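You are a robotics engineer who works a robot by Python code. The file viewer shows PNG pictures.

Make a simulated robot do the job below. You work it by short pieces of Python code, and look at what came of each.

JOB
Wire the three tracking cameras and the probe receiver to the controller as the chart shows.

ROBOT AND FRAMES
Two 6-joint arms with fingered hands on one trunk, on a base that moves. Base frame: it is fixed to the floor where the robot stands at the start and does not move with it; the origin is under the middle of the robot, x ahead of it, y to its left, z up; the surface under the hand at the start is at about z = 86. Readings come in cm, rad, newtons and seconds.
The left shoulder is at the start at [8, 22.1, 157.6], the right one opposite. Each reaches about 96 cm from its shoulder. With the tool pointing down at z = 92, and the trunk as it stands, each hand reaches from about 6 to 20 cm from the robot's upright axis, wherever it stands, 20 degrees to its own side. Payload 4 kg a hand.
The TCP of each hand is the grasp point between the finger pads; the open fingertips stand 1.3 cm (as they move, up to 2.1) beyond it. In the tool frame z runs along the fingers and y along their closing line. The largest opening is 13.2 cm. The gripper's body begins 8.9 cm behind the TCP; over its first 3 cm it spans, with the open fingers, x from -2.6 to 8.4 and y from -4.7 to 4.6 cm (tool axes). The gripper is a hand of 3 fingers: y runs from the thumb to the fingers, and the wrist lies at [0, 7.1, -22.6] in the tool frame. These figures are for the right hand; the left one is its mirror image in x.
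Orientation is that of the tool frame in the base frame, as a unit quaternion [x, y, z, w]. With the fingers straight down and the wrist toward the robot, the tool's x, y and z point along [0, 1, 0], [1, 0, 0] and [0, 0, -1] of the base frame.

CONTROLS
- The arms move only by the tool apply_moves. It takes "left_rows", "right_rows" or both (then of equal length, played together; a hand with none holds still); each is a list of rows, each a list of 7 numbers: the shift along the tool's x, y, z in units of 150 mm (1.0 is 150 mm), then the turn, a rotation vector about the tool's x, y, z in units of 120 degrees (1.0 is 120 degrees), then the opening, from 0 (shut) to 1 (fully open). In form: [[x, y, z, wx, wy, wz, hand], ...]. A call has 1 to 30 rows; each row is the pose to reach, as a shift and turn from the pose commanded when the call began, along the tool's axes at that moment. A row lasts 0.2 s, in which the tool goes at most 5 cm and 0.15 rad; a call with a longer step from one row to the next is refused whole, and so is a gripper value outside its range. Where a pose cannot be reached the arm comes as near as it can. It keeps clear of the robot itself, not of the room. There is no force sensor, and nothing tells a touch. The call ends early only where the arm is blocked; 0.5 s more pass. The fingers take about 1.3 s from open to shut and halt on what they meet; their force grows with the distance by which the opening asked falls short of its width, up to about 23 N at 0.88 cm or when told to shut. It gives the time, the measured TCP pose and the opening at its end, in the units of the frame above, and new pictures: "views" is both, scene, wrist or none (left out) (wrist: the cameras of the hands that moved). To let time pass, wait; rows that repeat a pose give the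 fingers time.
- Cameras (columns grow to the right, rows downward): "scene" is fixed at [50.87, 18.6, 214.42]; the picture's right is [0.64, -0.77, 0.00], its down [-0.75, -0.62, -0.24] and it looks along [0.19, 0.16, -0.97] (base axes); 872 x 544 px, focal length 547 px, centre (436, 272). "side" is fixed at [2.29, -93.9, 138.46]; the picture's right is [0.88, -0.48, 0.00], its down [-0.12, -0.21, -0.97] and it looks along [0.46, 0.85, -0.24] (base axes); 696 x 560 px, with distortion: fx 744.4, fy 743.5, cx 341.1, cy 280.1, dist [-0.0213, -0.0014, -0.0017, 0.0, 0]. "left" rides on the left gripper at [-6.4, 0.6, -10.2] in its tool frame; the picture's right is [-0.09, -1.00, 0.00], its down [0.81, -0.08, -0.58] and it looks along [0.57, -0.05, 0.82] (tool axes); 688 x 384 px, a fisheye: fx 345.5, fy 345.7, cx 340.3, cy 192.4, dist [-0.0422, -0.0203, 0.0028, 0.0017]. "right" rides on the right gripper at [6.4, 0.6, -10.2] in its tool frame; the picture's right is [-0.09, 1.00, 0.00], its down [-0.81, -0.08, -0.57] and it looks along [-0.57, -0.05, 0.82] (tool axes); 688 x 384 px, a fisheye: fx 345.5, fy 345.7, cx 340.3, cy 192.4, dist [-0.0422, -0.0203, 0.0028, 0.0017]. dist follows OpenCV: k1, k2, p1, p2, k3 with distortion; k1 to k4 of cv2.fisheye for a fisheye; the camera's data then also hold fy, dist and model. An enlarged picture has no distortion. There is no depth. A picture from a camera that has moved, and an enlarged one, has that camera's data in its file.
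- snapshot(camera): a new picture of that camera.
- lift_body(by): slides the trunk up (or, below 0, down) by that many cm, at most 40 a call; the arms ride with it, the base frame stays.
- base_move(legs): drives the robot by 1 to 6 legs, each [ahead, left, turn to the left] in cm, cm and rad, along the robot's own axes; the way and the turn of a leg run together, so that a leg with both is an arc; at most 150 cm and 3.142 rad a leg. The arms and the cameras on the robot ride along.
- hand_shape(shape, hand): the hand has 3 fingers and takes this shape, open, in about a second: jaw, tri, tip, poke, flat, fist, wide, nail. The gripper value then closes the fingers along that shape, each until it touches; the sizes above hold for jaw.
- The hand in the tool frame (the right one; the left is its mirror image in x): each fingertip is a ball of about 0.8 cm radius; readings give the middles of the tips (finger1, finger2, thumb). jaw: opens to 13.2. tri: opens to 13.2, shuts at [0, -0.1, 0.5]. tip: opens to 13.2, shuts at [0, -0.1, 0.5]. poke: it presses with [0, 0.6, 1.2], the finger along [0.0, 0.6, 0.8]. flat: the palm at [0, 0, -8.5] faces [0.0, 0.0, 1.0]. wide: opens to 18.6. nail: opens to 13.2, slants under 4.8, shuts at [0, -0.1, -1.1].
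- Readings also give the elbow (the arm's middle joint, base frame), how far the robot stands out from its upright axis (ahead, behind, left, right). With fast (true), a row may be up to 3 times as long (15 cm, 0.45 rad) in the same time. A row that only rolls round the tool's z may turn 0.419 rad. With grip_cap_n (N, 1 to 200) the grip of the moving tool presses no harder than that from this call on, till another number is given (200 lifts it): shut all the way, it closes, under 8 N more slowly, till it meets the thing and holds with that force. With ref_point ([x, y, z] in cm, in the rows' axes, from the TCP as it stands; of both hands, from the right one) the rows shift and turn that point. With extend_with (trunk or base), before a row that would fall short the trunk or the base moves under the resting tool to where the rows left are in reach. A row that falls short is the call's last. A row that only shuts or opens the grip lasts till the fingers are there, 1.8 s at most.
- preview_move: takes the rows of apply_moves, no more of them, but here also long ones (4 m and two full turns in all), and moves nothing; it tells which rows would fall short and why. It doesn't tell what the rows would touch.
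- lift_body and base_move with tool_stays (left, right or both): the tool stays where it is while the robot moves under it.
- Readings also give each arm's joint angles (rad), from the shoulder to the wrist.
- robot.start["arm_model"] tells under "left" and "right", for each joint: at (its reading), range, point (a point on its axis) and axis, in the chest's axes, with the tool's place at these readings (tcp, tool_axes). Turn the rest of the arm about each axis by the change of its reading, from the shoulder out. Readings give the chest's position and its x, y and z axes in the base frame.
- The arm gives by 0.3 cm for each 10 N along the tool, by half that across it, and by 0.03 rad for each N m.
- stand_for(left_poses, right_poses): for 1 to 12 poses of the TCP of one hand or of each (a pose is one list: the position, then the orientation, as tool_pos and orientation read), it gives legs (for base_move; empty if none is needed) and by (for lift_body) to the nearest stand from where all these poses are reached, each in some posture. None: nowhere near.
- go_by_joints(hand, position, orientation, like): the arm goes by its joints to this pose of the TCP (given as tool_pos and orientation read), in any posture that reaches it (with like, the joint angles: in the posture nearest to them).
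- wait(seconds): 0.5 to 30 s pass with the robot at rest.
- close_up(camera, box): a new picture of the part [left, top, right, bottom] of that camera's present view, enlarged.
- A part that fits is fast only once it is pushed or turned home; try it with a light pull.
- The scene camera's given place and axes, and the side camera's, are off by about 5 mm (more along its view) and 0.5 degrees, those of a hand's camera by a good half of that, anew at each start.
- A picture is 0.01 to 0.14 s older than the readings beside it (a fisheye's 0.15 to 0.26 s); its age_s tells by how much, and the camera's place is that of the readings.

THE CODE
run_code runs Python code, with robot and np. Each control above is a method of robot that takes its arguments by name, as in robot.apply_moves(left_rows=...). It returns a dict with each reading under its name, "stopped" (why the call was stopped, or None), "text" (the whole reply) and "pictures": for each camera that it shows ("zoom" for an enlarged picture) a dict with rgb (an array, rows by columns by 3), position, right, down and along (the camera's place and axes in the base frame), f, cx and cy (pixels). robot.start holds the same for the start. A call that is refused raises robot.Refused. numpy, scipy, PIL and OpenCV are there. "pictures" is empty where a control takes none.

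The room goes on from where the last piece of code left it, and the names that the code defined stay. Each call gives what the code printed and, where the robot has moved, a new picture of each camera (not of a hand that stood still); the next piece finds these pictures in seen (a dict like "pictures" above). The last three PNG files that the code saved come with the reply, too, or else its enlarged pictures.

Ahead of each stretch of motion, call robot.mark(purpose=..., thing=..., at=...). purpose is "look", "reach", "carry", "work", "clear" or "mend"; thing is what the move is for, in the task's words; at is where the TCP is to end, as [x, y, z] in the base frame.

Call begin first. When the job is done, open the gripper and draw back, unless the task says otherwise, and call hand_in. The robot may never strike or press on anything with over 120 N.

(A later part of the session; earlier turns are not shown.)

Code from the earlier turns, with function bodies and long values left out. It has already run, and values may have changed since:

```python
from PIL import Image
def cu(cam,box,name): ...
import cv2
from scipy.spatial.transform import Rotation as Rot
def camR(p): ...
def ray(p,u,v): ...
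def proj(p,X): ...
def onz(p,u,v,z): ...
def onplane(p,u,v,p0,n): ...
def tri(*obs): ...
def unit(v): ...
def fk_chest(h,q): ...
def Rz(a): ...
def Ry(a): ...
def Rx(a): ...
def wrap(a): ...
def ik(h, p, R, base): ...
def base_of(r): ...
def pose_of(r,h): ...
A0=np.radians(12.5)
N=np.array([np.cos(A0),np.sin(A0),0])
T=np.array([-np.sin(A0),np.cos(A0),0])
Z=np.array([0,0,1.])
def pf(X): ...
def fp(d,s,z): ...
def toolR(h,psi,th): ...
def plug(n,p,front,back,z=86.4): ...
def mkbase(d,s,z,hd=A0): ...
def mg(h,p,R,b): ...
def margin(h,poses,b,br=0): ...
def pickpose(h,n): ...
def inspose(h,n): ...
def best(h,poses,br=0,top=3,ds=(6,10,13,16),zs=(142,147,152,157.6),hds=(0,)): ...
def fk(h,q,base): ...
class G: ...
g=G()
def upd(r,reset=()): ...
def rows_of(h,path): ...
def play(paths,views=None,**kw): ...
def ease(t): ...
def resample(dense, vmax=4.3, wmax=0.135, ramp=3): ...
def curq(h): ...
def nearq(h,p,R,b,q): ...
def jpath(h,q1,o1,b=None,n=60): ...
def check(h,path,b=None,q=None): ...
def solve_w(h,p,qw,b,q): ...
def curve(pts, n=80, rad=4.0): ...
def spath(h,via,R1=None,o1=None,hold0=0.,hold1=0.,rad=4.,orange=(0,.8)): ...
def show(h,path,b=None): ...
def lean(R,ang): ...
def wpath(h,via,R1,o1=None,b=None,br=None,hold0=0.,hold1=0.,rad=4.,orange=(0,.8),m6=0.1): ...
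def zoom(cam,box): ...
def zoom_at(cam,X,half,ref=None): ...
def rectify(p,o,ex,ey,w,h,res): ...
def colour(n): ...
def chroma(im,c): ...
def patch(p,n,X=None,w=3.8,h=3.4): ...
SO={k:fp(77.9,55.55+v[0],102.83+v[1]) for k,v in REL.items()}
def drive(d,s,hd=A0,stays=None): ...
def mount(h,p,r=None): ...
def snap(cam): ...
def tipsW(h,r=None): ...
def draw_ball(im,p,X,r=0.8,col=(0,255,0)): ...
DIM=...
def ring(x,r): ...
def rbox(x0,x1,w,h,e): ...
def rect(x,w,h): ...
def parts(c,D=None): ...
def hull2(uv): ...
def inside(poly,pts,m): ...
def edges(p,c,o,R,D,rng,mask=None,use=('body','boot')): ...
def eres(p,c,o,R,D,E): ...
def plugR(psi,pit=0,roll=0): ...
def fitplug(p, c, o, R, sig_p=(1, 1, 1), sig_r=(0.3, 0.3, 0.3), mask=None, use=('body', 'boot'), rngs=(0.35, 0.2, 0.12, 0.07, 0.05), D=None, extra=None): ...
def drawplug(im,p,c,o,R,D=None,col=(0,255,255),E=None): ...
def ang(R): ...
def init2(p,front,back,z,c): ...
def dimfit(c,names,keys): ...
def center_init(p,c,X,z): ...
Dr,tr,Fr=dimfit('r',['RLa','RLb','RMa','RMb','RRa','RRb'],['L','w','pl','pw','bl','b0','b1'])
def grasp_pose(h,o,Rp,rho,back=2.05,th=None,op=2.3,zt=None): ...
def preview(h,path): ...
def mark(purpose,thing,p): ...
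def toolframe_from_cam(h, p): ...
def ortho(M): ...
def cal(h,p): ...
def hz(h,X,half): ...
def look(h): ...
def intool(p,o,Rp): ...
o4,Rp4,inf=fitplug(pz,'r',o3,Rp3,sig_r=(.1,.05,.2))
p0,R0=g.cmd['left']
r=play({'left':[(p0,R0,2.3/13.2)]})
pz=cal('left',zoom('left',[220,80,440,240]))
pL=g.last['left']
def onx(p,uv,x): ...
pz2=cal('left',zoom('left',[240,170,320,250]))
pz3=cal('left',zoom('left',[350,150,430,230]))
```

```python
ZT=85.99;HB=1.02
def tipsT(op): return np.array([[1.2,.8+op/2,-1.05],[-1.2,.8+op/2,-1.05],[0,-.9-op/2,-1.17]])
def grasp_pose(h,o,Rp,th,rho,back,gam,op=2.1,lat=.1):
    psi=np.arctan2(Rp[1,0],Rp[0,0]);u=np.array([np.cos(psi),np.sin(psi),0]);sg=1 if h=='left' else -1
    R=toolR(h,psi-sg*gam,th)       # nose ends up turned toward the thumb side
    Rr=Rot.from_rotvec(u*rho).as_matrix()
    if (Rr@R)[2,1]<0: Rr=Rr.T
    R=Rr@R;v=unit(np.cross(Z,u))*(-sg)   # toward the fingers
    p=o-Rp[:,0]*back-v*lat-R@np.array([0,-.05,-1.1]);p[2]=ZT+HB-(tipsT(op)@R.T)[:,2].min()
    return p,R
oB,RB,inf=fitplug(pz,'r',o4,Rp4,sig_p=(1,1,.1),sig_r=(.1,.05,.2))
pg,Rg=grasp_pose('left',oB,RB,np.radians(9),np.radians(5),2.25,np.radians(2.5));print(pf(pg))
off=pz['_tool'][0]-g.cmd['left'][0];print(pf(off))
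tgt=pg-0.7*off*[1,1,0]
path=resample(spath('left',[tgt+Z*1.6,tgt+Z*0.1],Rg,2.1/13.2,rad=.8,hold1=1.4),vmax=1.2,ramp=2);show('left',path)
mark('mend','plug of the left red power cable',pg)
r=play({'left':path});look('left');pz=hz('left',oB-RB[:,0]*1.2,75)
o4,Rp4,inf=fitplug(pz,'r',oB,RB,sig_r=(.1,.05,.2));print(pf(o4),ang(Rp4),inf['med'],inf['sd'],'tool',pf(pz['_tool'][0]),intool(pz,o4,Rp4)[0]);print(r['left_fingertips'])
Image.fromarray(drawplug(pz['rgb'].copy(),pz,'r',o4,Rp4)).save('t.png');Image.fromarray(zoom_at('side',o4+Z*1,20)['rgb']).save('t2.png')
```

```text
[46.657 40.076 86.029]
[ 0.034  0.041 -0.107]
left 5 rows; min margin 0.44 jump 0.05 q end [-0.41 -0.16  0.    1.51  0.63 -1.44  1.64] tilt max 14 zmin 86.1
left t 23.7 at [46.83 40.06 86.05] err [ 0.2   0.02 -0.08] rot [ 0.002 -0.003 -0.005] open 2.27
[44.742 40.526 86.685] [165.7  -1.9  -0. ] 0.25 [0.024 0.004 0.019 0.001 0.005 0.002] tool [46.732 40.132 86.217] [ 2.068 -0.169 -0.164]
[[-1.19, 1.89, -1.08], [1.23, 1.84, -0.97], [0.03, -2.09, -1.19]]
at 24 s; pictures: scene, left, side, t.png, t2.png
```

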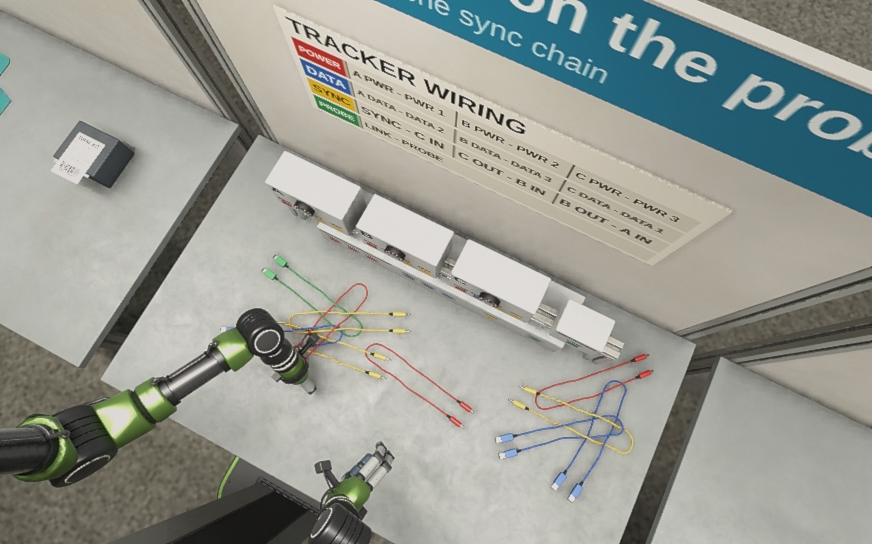

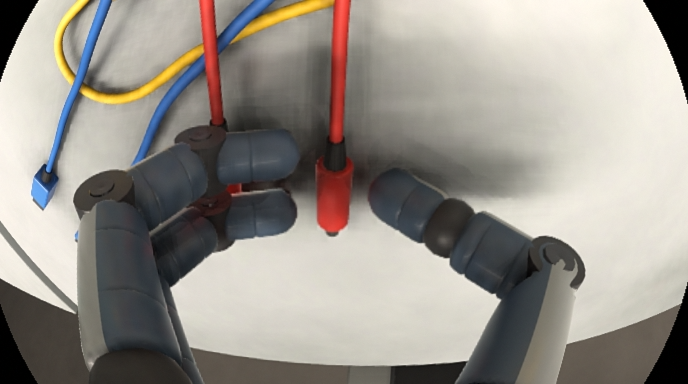

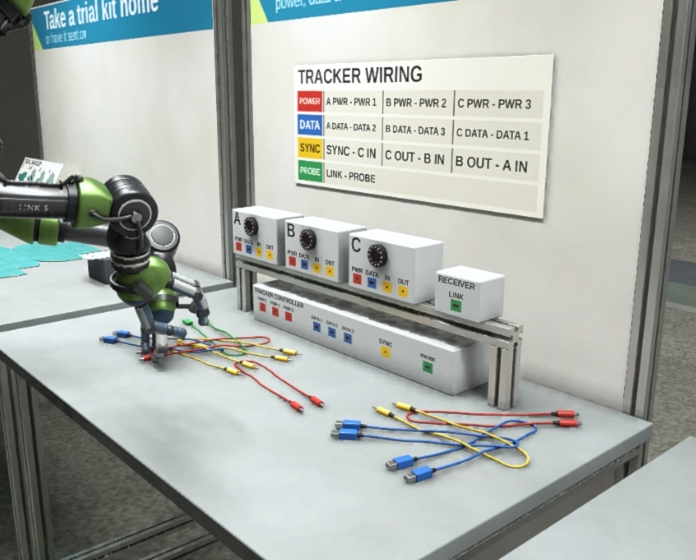

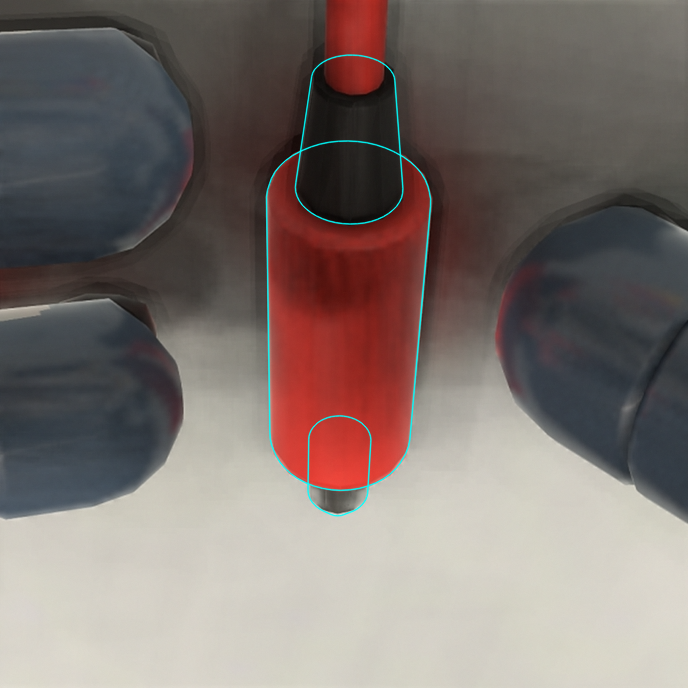

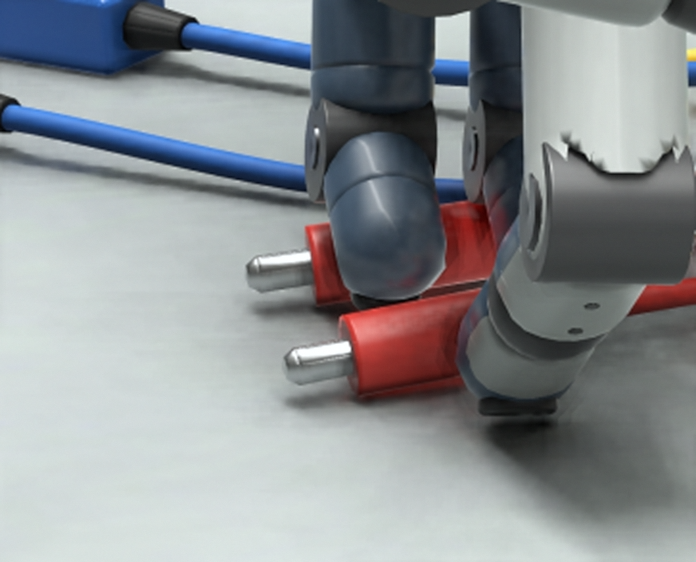

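```python
p0,R0=g.cmd['left'];p1=p0-Z*0.3-R0[:,1]*0.08
r=play({'left':[(p1,R0,2.1/13.2),(p1,R0,0.)]},grip_cap_n=5);print(r['left_fingertips'])
look('left');pz=hz('left',o4-Rp4[:,0]*1.2,75)
def fmask(h,p,grow=1.0):
    t,R=p['_tool'];tips=np.array(g.r[h+'_fingertips']);m=np.zeros(p['rgb'].shape[:2],np.uint8)
    for X in tips:
        dv=np.array([0,.88,-.47]) if X[1]>np.mean(tips[[0,2],1]) else np.array([0,-.74,-.67])
        for k in np.linspace(0,2.5,6):
            W=t+R@(X+dv*k);uv=proj(p,W);cv2.circle(m,tuple(int(x) for x in uv),int(grow*.9*p['f']/np.linalg.norm(W-p['position'])),1,-1)
    return m>0
o5,Rp5,inf=fitplug(pz,'r',o4,Rp4,sig_p=(.3,.3,.3),sig_r=(.1,.1,.2),mask=fmask('left',pz));print(pf(o5),ang(Rp5),inf['n'],inf['med'],inf['sd'],'tool',pf(pz['_tool'][0]),intool(pz,o5,Rp5)[0])
Image.fromarray(drawplug(pz['rgb'].copy(),pz,'r',o5,Rp5)).save('t.png');Image.fromarray(zoom_at('side',o4+Z*1,20)['rgb']).save('t2.png')
```

```text
left t 25.2 at [46.85 39.9  85.88] err [ 0.23 -0.07  0.06] rot [-0.001 -0.005 -0.005] open 0.73
[[-1.2, 1.06, -1.04], [1.23, 1.08, -1.05], [-0.01, -1.1, -1.29]]
[44.751 40.332 86.689] [167.9   0.6   0. ] 74 0.23 [0.038 0.006 0.028 0.001 0.007 0.003] tool [46.807 39.977 85.937] [ 2.164 -0.197 -0.442]
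at 26 s; pictures: scene, left, side, t.png, t2.png
```

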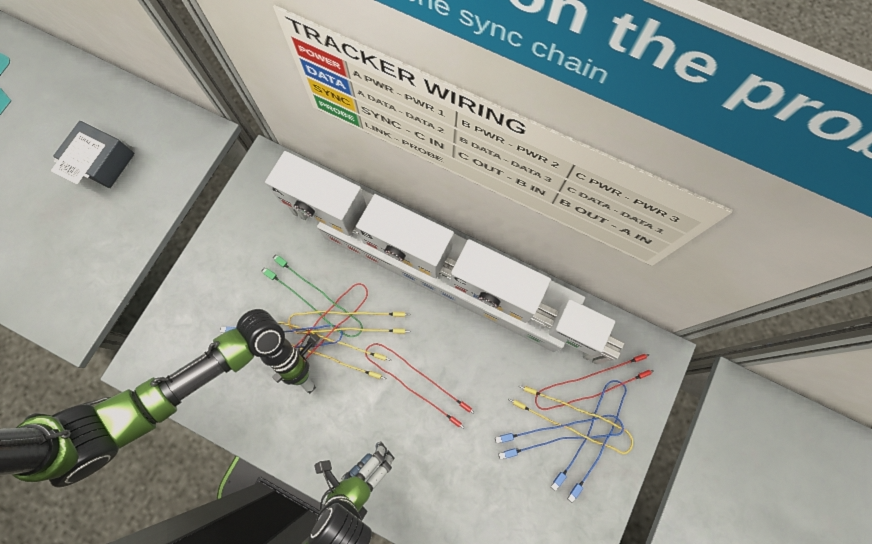

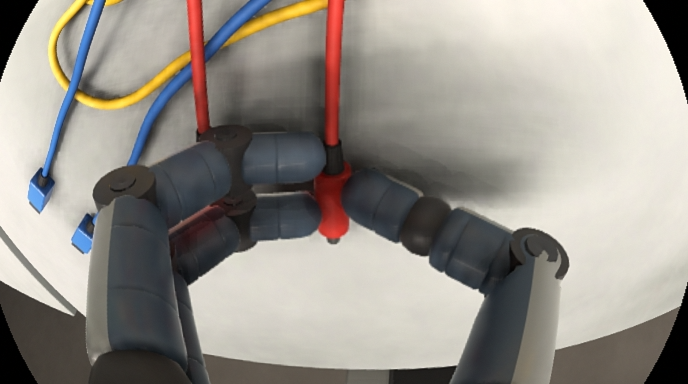

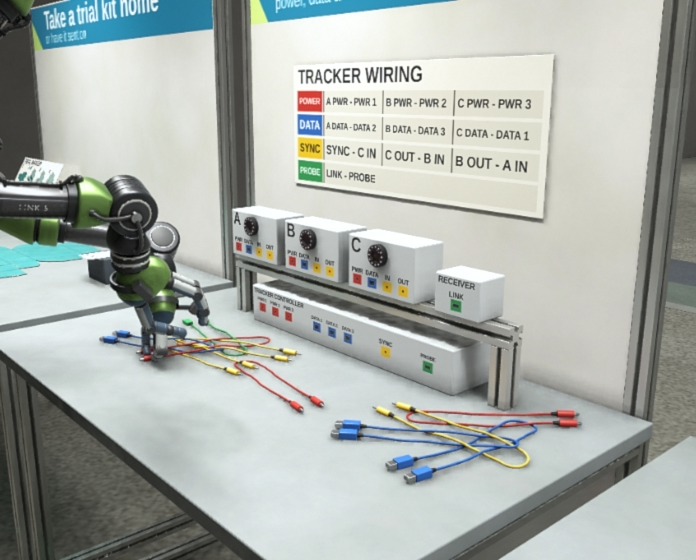

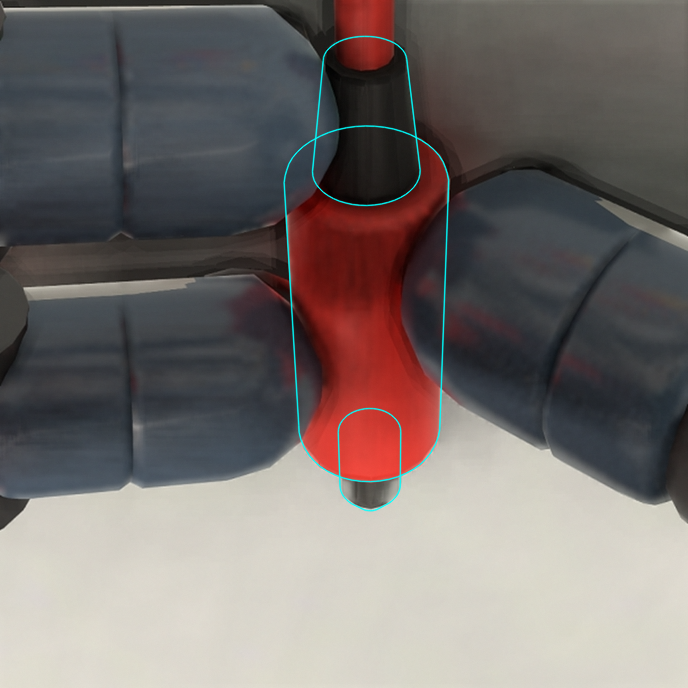

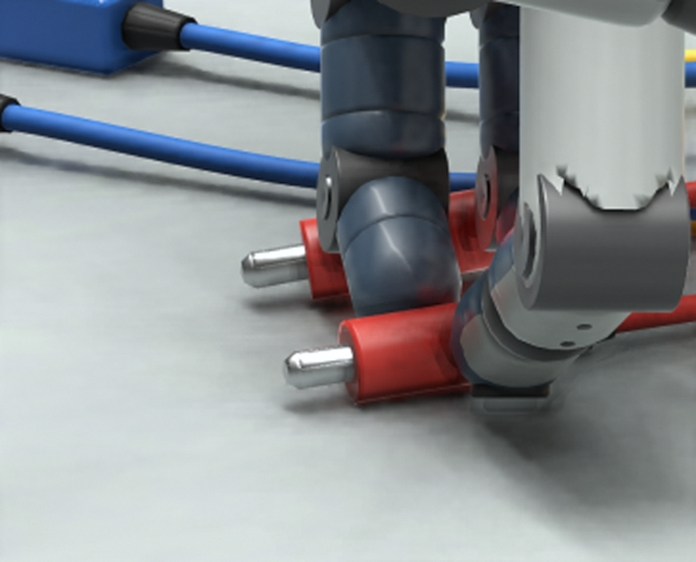

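```python
p0,R0=g.cmd['left'];Tin=intool(pz,o5,Rp5)
mark('carry','plug of the left red power cable',p0+Z*3.5)
r=play({'left':[(p0+Z*z,R0,0.) for z in(.4,1.1,1.9,2.7,3.5)]});print(r['left_fingertips'])
def held(h,c,Tin,half=75,sp=.4,sr=.15,draw='t.png',refresh=True):
    if refresh: look(h)
    t,R=g.last[h]['_tool'];o=t+R@Tin[0];Rp=R@Tin[1]
    pz=hz(h,o-Rp[:,0]*1.2,half)
    o,Rp,inf=fitplug(pz,c,o,Rp,sig_p=(sp,sp,sp),sig_r=(sr,sr,sr),mask=fmask(h,pz))
    Tn=intool(pz,o,Rp);u=Tn[1][:,0];sg=1 if h=='left' else -1
    print('plug',pf(o),ang(Rp),'n',inf['n'],inf['med'],inf['sd'],'| in tool',Tn[0].round(2),'theta %.1f yaw-to-thumb %.1f'%(np.degrees(np.arctan2(u[2],sg*u[0])),-np.degrees(np.arcsin(u[1]))))
    if draw: Image.fromarray(drawplug(pz['rgb'].copy(),pz,c,o,Rp)).save(draw)
    return Tn,pz,o,Rp
print(Tin[0],Tin[1][:,0])
Tin2,pz,o6,Rp6=held('left','r',Tin)
Image.fromarray(zoom_at('side',o4+Z*3,20)['rgb']).save('t2.png')
```

```text
left t 27.1 at [46.64 39.9  89.29] err [ 0.03 -0.07 -0.03] rot [-0.    -0.003 -0.004] open 0.0
[[-1.22, 0.83, -1.05], [1.23, 0.72, -1.1], [-0.07, -0.89, -1.17]]
[ 2.164 -0.197 -0.442] [ 0.987 -0.086  0.137]
plug [44.677 40.422 89.915] [169.1   1.3  -0.2] n 1 0.02 [0.358 0.349 0.378 0.001 0.139 0.124] | in tool [ 2.12 -0.15 -0.41] theta 7.1 yaw-to-thumb 6.0
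at 27 s; pictures: scene, left, side, t.png, t2.png
```

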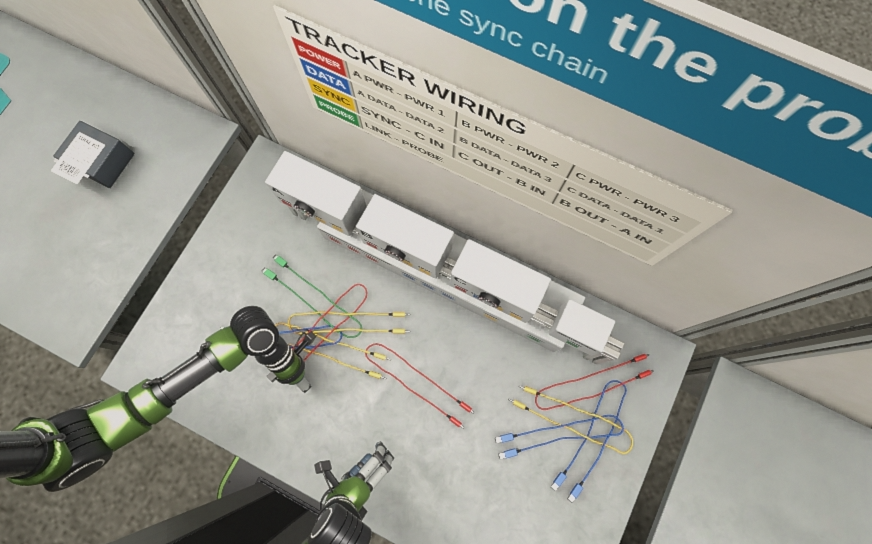

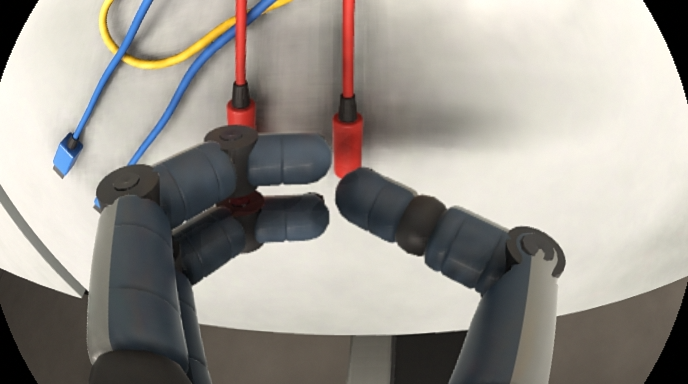

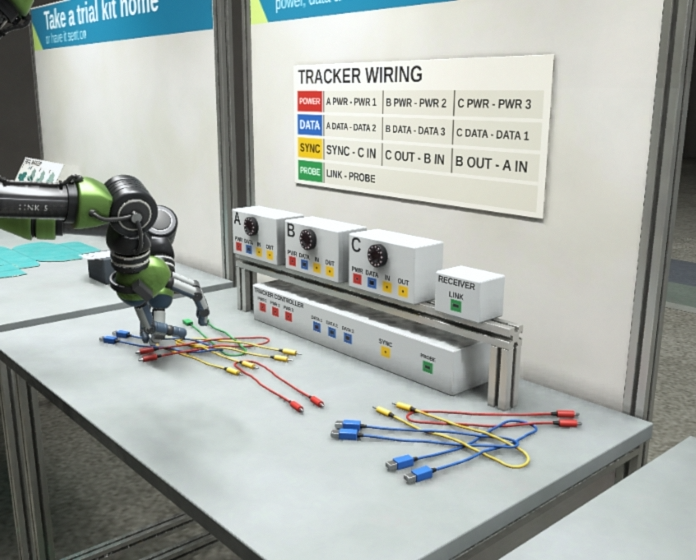

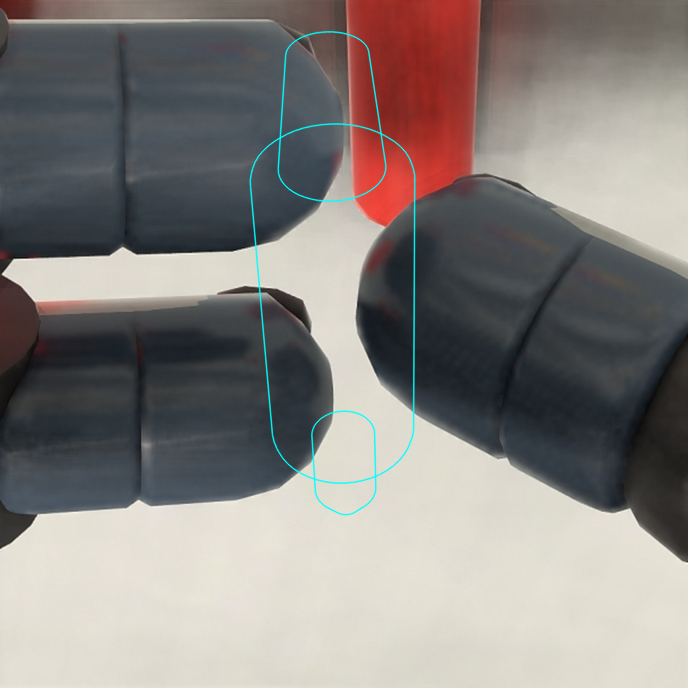

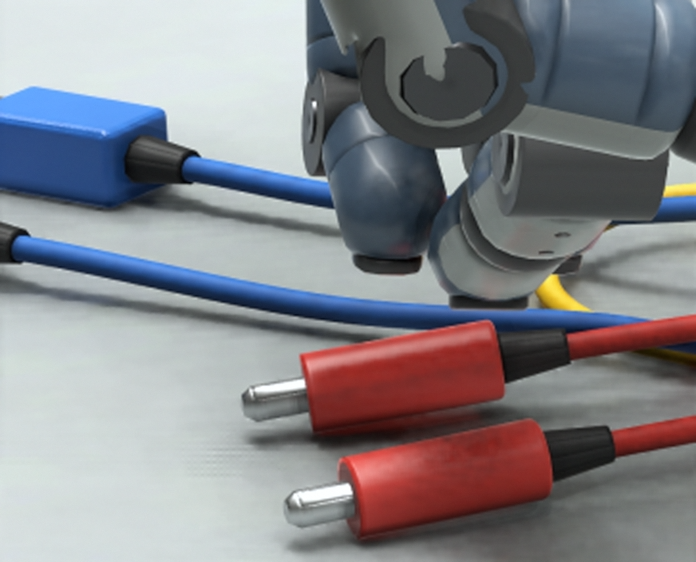

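```python
HB=0.86
look('left');pz=hz('left',Fr['RLa','left'][0],90)
oA,RA,inf=fitplug(pz,'r',Fr['RLa','left'][0],Fr['RLa','left'][1],sig_p=(1,1,.1),sig_r=(.1,.03,.2),mask=fmask('left',pz));print(pf(oA),ang(RA),inf['n'],inf['med'])
ps=zoom_at('side',oA,20)
oS,RS,inf=fitplug(ps,'r',o6*[1,1,0]+Z*86.45,RB,sig_p=(1,1,.05),sig_r=(.1,.03,.1));oS2,RS2,inf=fitplug(ps,'r',oS+oA-oB,RA,sig_p=(1,1,.05),sig_r=(.1,.03,.1));print(pf(oS2-oS),pf(oA-oB))
pg,Rg=grasp_pose('left',oA,RA,0,np.radians(.5),2.2,np.radians(3),lat=0.05);print(pf(pg))
path=resample(spath('left',[pg+Z*1.8],Rg,2.1/13.2),vmax=2.5,ramp=2);show('left',path)
mark('mend','plug of the left red power cable',pg)
r=play({'left':path});look('left');pz=hz('left',oA-RA[:,0]*1.2,75)
oA,RA,inf=fitplug(pz,'r',oA,RA,sig_r=(.1,.05,.2),mask=fmask('left',pz));print(pf(oA),ang(RA),inf['med'],inf['sd'],'tool',pf(pz['_tool'][0]),intool(pz,oA,RA)[0]);print(r['left_fingertips'])
Image.fromarray(drawplug(pz['rgb'].copy(),pz,'r',oA,RA)).save('t.png')
```

```text
[46.055 44.768 86.491] [158.9  -4.3  -0.1] 110 0.5
[ 1.646  4.798 -0.1  ] [ 1.425  4.224 -0.097]
[48.108 43.987 85.784]
left 3 rows; min margin 0.46 jump 0.2 q end [-0.21 -0.24  0.    1.62  0.67 -1.55  1.29] tilt max 8 zmin 87.6
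left t 28.4 at [48.17 43.73 87.54] err [ 0.06 -0.26 -0.04] rot [-0.004 -0.003 -0.005] open 2.08
[46.184 44.851 86.49 ] [158.2  -4.3  -0.2] 0.23 [0.021 0.005 0.025 0.001 0.007 0.002] tool [48.276 43.946 87.473] [ 2.282 -0.046  0.977]
[[-1.17, 1.84, -1.07], [1.15, 1.93, -1.14], [-0.02, -2.05, -1.23]]
at 28 s; pictures: scene, left, side, t.png
```

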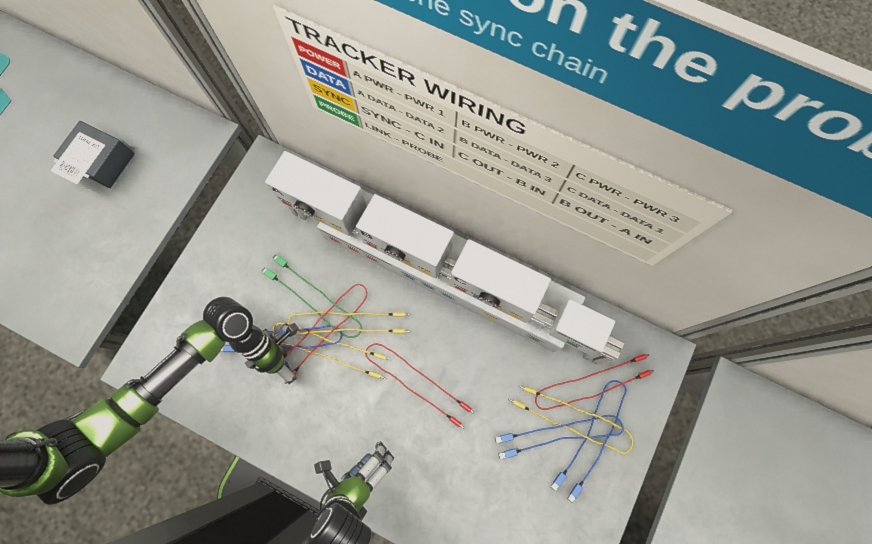

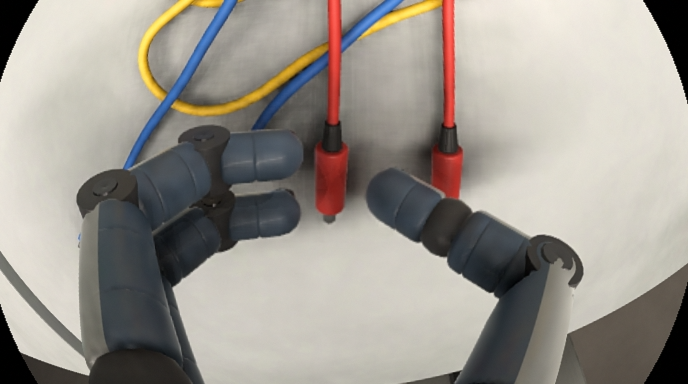

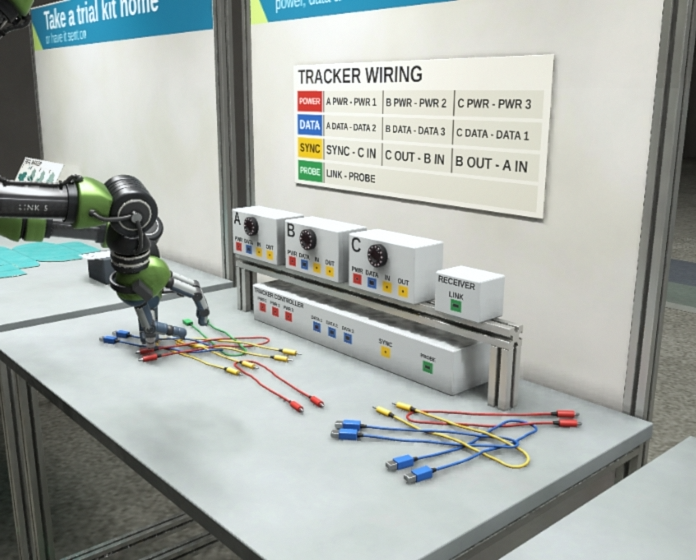

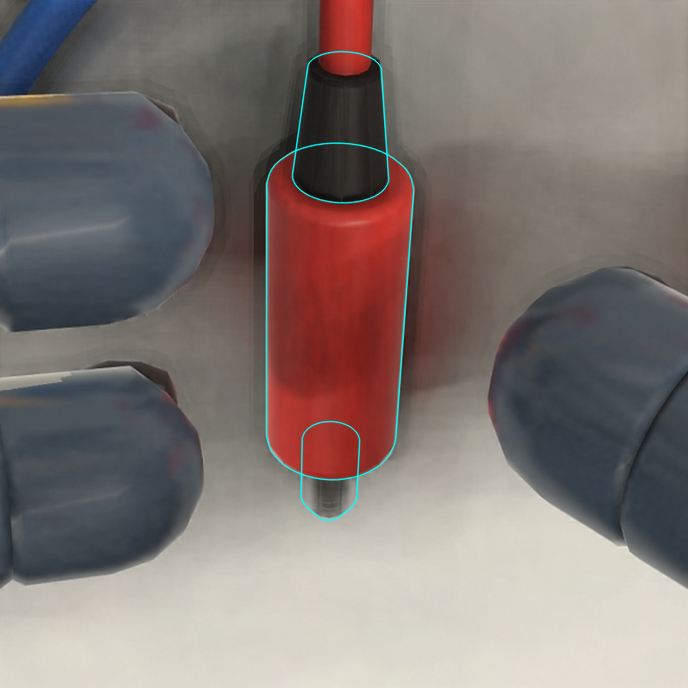

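```python
p0,R0=g.cmd['left'];p1=p0.copy();p1[2]=85.55
r=play({'left':[(p0-Z*.8,R0,2.1/13.2),(p0-Z*1.6,R0,2.1/13.2),(p1,R0,2.1/13.2),(p1,R0,2.1/13.2),(p1,R0,0.)]},grip_cap_n=5);print(r['left_fingertips'])
look('left');Tin,pz,o6,Rp6=held('left','r',intool(g.last['left'],oA,RA),refresh=False)
Image.fromarray(zoom_at('side',oA+Z*1,20)['rgb']).save('t2.png')
```

```text
left t 30.4 at [48.34 43.87 85.69] err [ 0.23 -0.12  0.14] rot [-0.007 -0.006 -0.003] open 0.94
[[-1.22, 1.19, -1.08], [1.22, 1.32, -1.06], [-0.07, -1.37, -1.27]]
plug [45.967 44.686 86.619] [161.8  -2.1   0. ] n 124 0.24 [0.026 0.005 0.025 0.001 0.007 0.002] | in tool [ 2.29 -0.27 -0.87] theta 1.8 yaw-to-thumb 6.0
at 31 s; pictures: scene, left, side, t.png, t2.png
```

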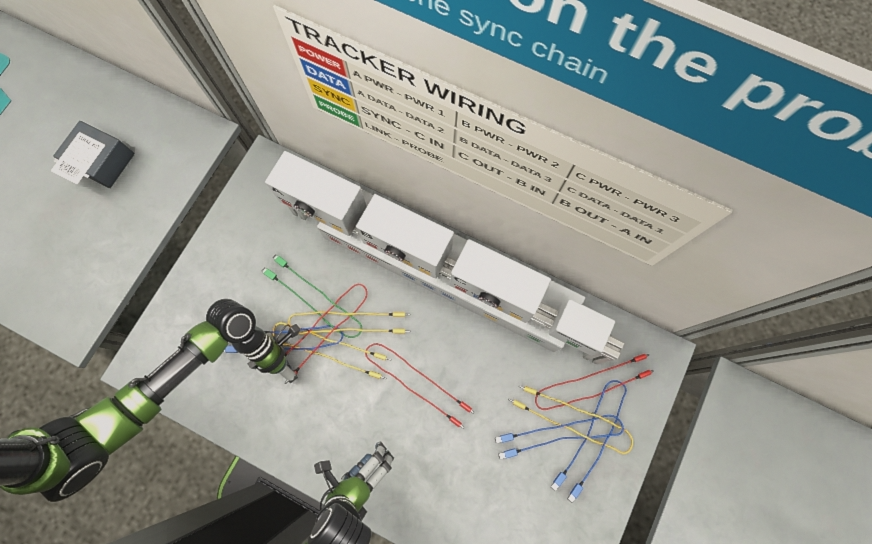

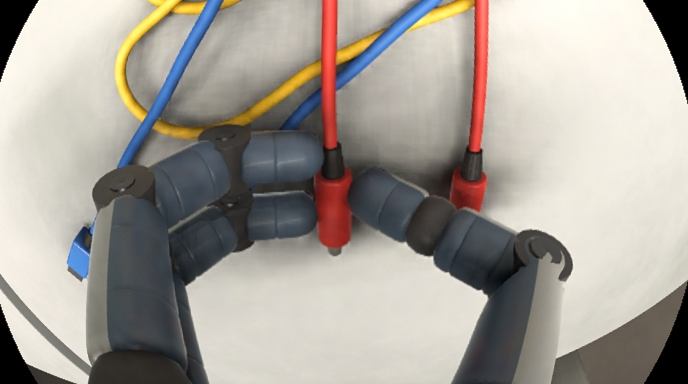

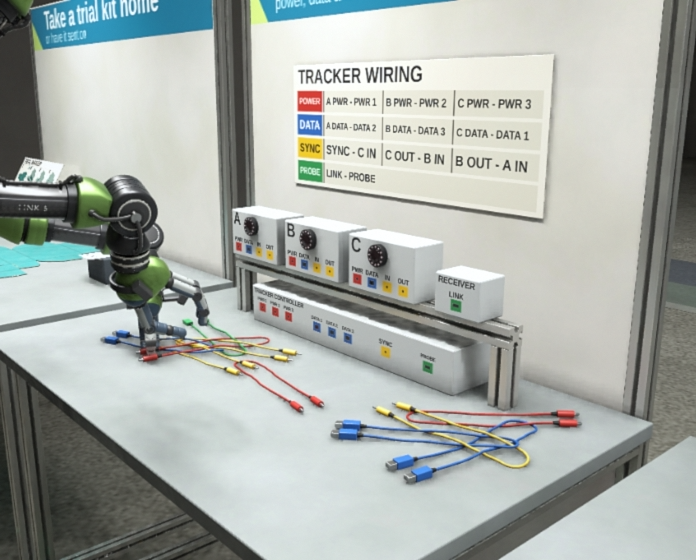

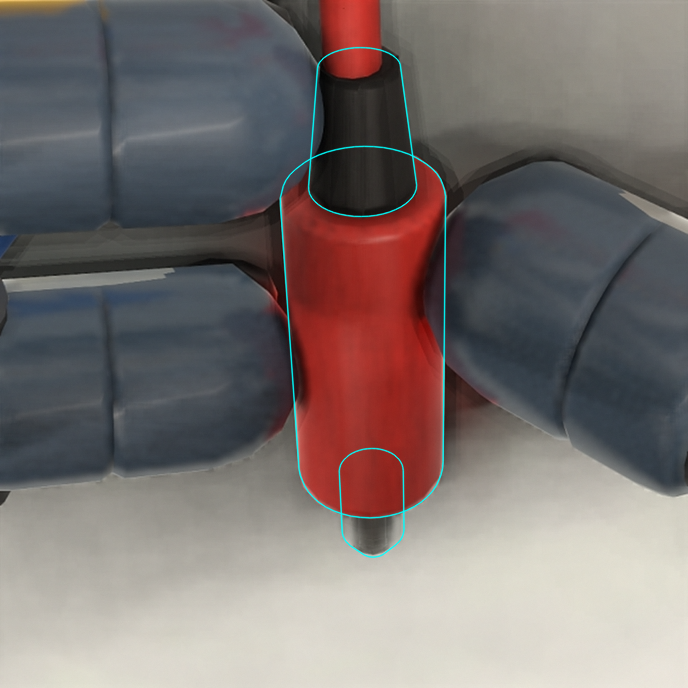

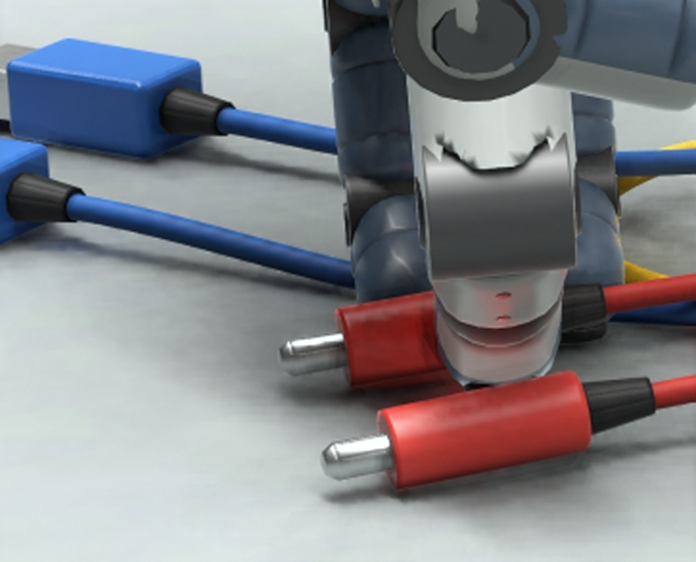

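```python
p0,R0=g.cmd['left']
mark('carry','plug of the left red power cable',p0+Z*3.5)
r=play({'left':[(p0+Z*z,R0,0.) for z in(.5,1.2,2.0,2.8,3.6)]});print(r['left_fingertips'])
Tin,pz,o6,Rp6=held('left','r',Tin)
Image.fromarray(zoom_at('side',oA+Z*3,20)['rgb']).save('t2.png')
```

```text
left t 32.0 at [48.33 44.08 88.98] err [ 0.22  0.09 -0.17] rot [-0.003 -0.001 -0.007] open 0.75
[[-1.22, 1.19, -1.08], [1.24, 1.09, -1.16], [-0.01, -1.22, -1.24]]
plug [45.944 44.691 89.877] [163.9  -1.4  -0. ] n 102 0.22 [0.029 0.005 0.027 0.001 0.007 0.002] | in tool [ 2.3  -0.34 -0.86] theta 1.2 yaw-to-thumb 8.3
at 32 s; pictures: scene, left, side, t.png, t2.png
```

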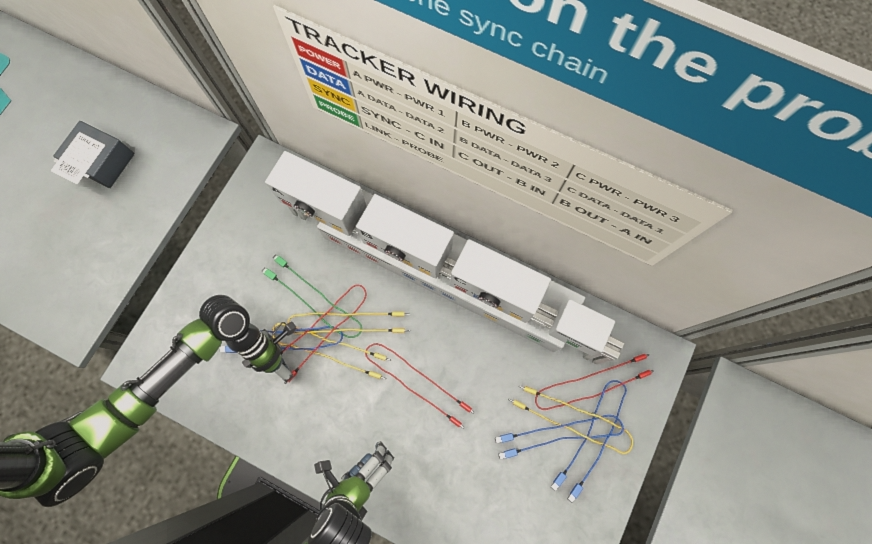

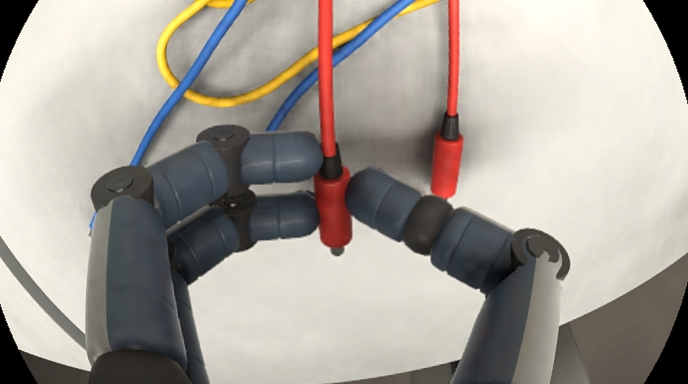

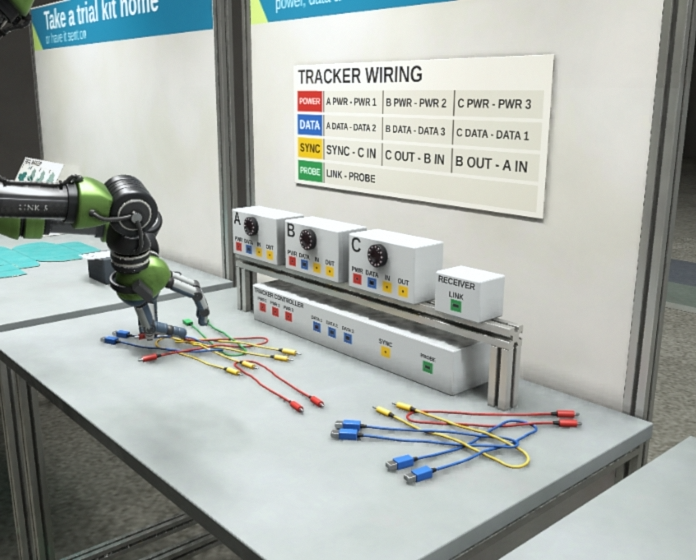

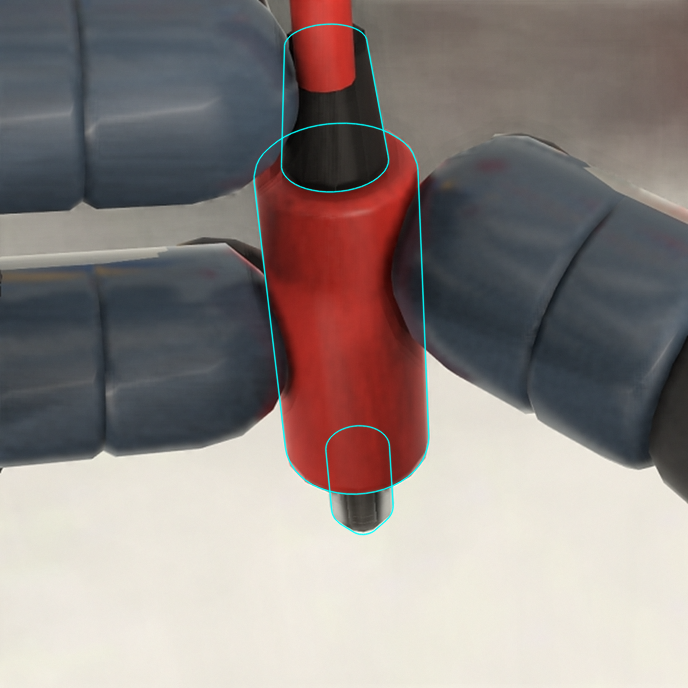

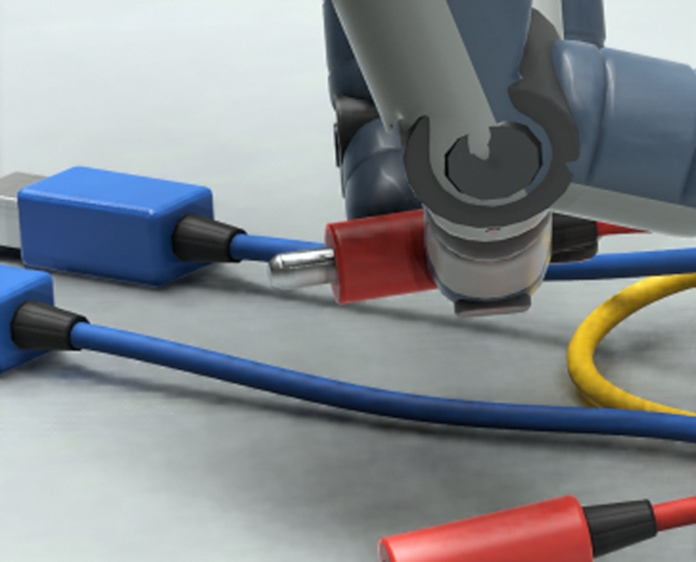

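```python
p0,R0=g.cmd['left']
r=play({'left':[(p0+Z*z,R0,0.) for z in(.8,1.6,2.4,3.0)]},grip_cap_n=12);print(r['left_fingertips'])
Tin,pz,o6,Rp6=held('left','r',Tin)
```

```text
left t 33.3 at [48.21 43.91 91.99] err [ 0.1  -0.08 -0.16] rot [-0.003 -0.001 -0.007] open 0.68
[[-1.21, 1.09, -1.14], [1.24, 1.01, -1.03], [-0.01, -1.22, -1.24]]
plug [45.978 44.655 92.898] [162.8   0.1  -0.1] n 92 0.2 [0.033 0.006 0.03  0.001 0.008 0.002] | in tool [ 2.32 -0.31 -0.91] theta -0.2 yaw-to-thumb 7.2
at 34 s; pictures: scene, left, side, t.png
```

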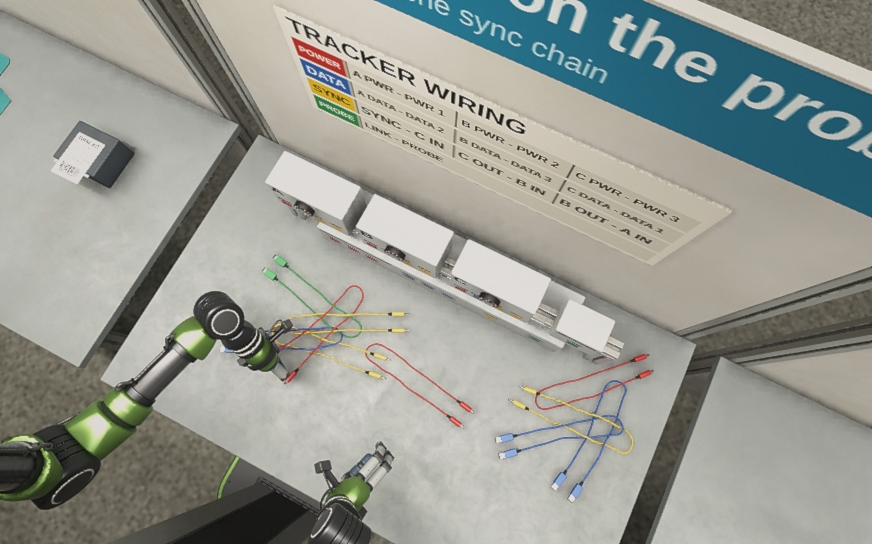

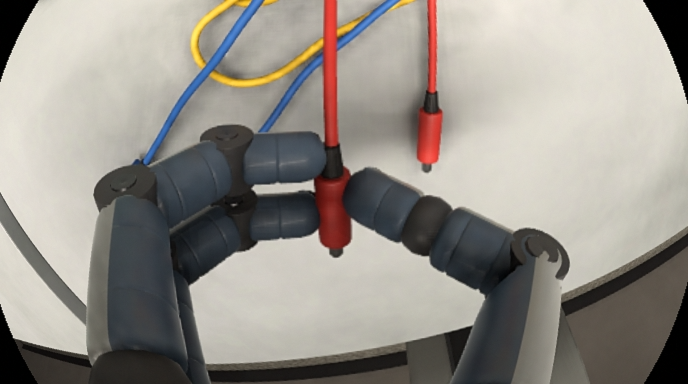

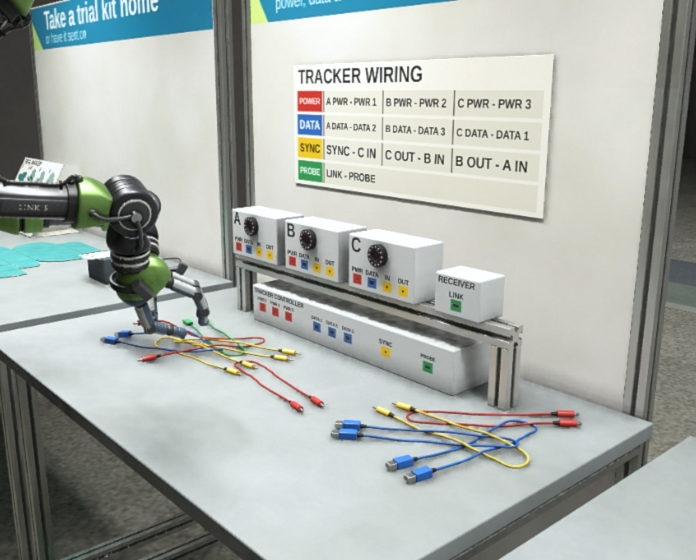

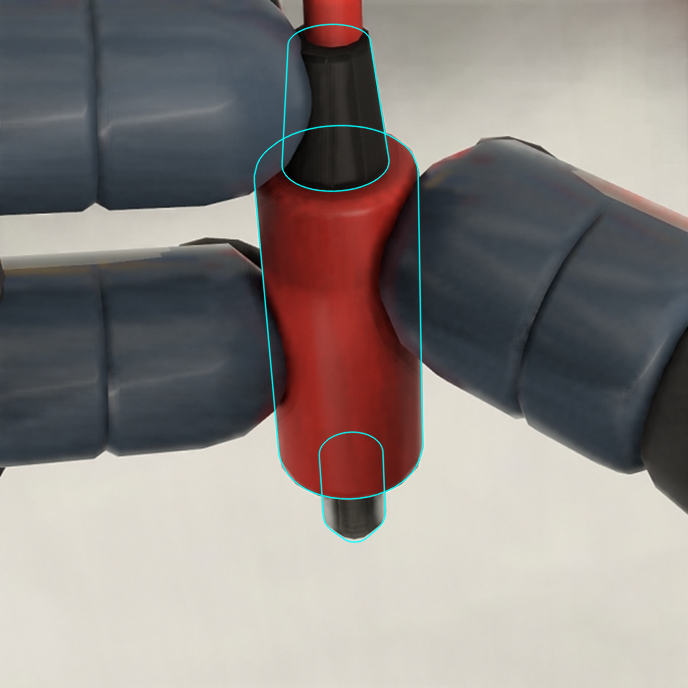

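```python
DP=77.9
def ins_pose(h,Tin,X,c,up=0.,rho=0.):
    # tool pose that puts the plug's front face at X, pointing at the panel, nose raised by up; rho leans the hand to the left (+)
    ot,Rt=Tin
    if c in 'ry':
        u=Rt[:,0];w=unit(np.array([0,0,-1.])+u*u[2]);Rt=np.stack([u,np.cross(w,u),w],1)
    R=plugR(A0,up,-rho)@Rt.T
    return X-R@ot,R
def body_pts(h,p,R):
    sx=-1 if h=='left' else 1;S=[]
    for x in(-1.2,1.2):
        S+=[((x,1.2,-1.1),.85),((x,3.2,-2.1),1.0),((x,4.0,-3.6),.95),((x,4.8,-5.1),1.15),((x,4,-7),1.05)]
    S+=[((0,-1.3,-1.2),.85),((0,-2.9,-2.6),.95),((0,-5.4,-5),1.2),((0,-4.3,-7.5),1.05)]
    S+=[((0,y,-11.6),2.8) for y in(-1.8,0,1.8)]+[((0,1.6,-15.5),3.3),((0,3.6,-18.2),3.3),((0,7.1,-22.6),4.3),((sx*7,.6,-10.6),1.8)]
    return np.array([p+R@np.array(c) for c,r_ in S]),np.array([r_ for c,r_ in S])
PLUGGED=[]
def clearance(h,p,R,skip=()):
    X,r_=body_pts(h,p,R);Y=np.stack([X@N,X@T,X[:,2]],1);s0=SO['APWR']@T;out={}
    def box(lo,hi): return (np.linalg.norm(np.maximum(np.maximum(np.array(lo)-Y,Y-np.array(hi)),0),axis=1)-r_).min()
    out['dev']=min([box((DP,s0-21*k-15.6,101),(86,s0-21*k+2.2,111.6)) for k in range(3)]+[box((DP,s0-72.4,101),(86,s0-62.6,108.1)),box((DP,s0-67.6,86),(90,s0-5.8,94.7)),box((DP+.8,s0-76,86),(84,s0+4,101))])
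    out['lens']=min((np.hypot(np.maximum(DP-1.2-Y[:,0],0),np.maximum(np.hypot(Y[:,1]-(s0-21*k-6.3),Y[:,2]-108.7)-2.25,0))-r_).min() for k in range(3))
    pl_=[n for n in PLUGGED if n not in skip]
    if pl_: out['plugs']=min(box((DP-2.85,SO[n]@T-DIM[colour(n)]['w']*.9,SO[n][2]-.55),(DP,SO[n]@T+DIM[colour(n)]['w']*.9,SO[n][2]+.55)) for n in pl_)
    out['table']=(Y[:,2]-r_).min()-ZT
    return {k:round(float(v),2) for k,v in out.items()}
def pathclear(h,path,skip=()):
    cs=[clearance(h,p,R,skip) for p,R,o in path];return {k:min(c[k] for c in cs) for k in cs[0]}
for up in(0,2,3,4,5): print(up,clearance('left',*ins_pose('left',Tin,SO['PWR1'],'r',np.radians(up))))
pi_,Ri=ins_pose('left',Tin,SO['PWR1']-N*3.4,'r',np.radians(3))
path=resample(wpath('left',[fp(60,48,94),pi_-N*3+Z*2,pi_],Ri,hold1=3));show('left',path);print(pathclear('left',path))
mark('carry','red power plug to PWR 1',pi_)
r=play({'left':path});print(r['left_fingertips'])
Tin,pz,o6,Rp6=held('left','r',Tin)
```

```text
0 {'dev': -1.07, 'lens': 0.9, 'table': 3.17}
2 {'dev': -0.33, 'lens': 1.15, 'table': 3.05}
3 {'dev': -0.1, 'lens': 1.29, 'table': 2.98}
4 {'dev': 0.09, 'lens': 1.44, 'table': 2.92}
5 {'dev': 0.28, 'lens': 1.61, 'table': 2.86}
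left 26 rows; min margin 0.28 jump 0.13 q end [-0.34  0.38  0.    0.91 -0.7  -1.47 -1.19] tilt max 31 zmin 88.8
{'dev': 3.26, 'lens': 3.52, 'table': 2.98}
left t 40.0 at [72.28 46.24 88.64] err [ 0.07 -0.04 -0.15] rot [-0.002  0.001  0.003] open 0.68
[[-1.21, 1.09, -1.14], [1.24, 1.01, -1.03], [-0.02, -1.06, -1.34]]
plug [74.605 46.247 89.558] [-0.2  2.8  0.3] n 88 0.18 [0.032 0.007 0.028 0.001 0.008 0.002] | in tool [ 2.32 -0.29 -0.86] theta -0.1 yaw-to-thumb 7.0
at 40 s; pictures: scene, left, side, t.png
```

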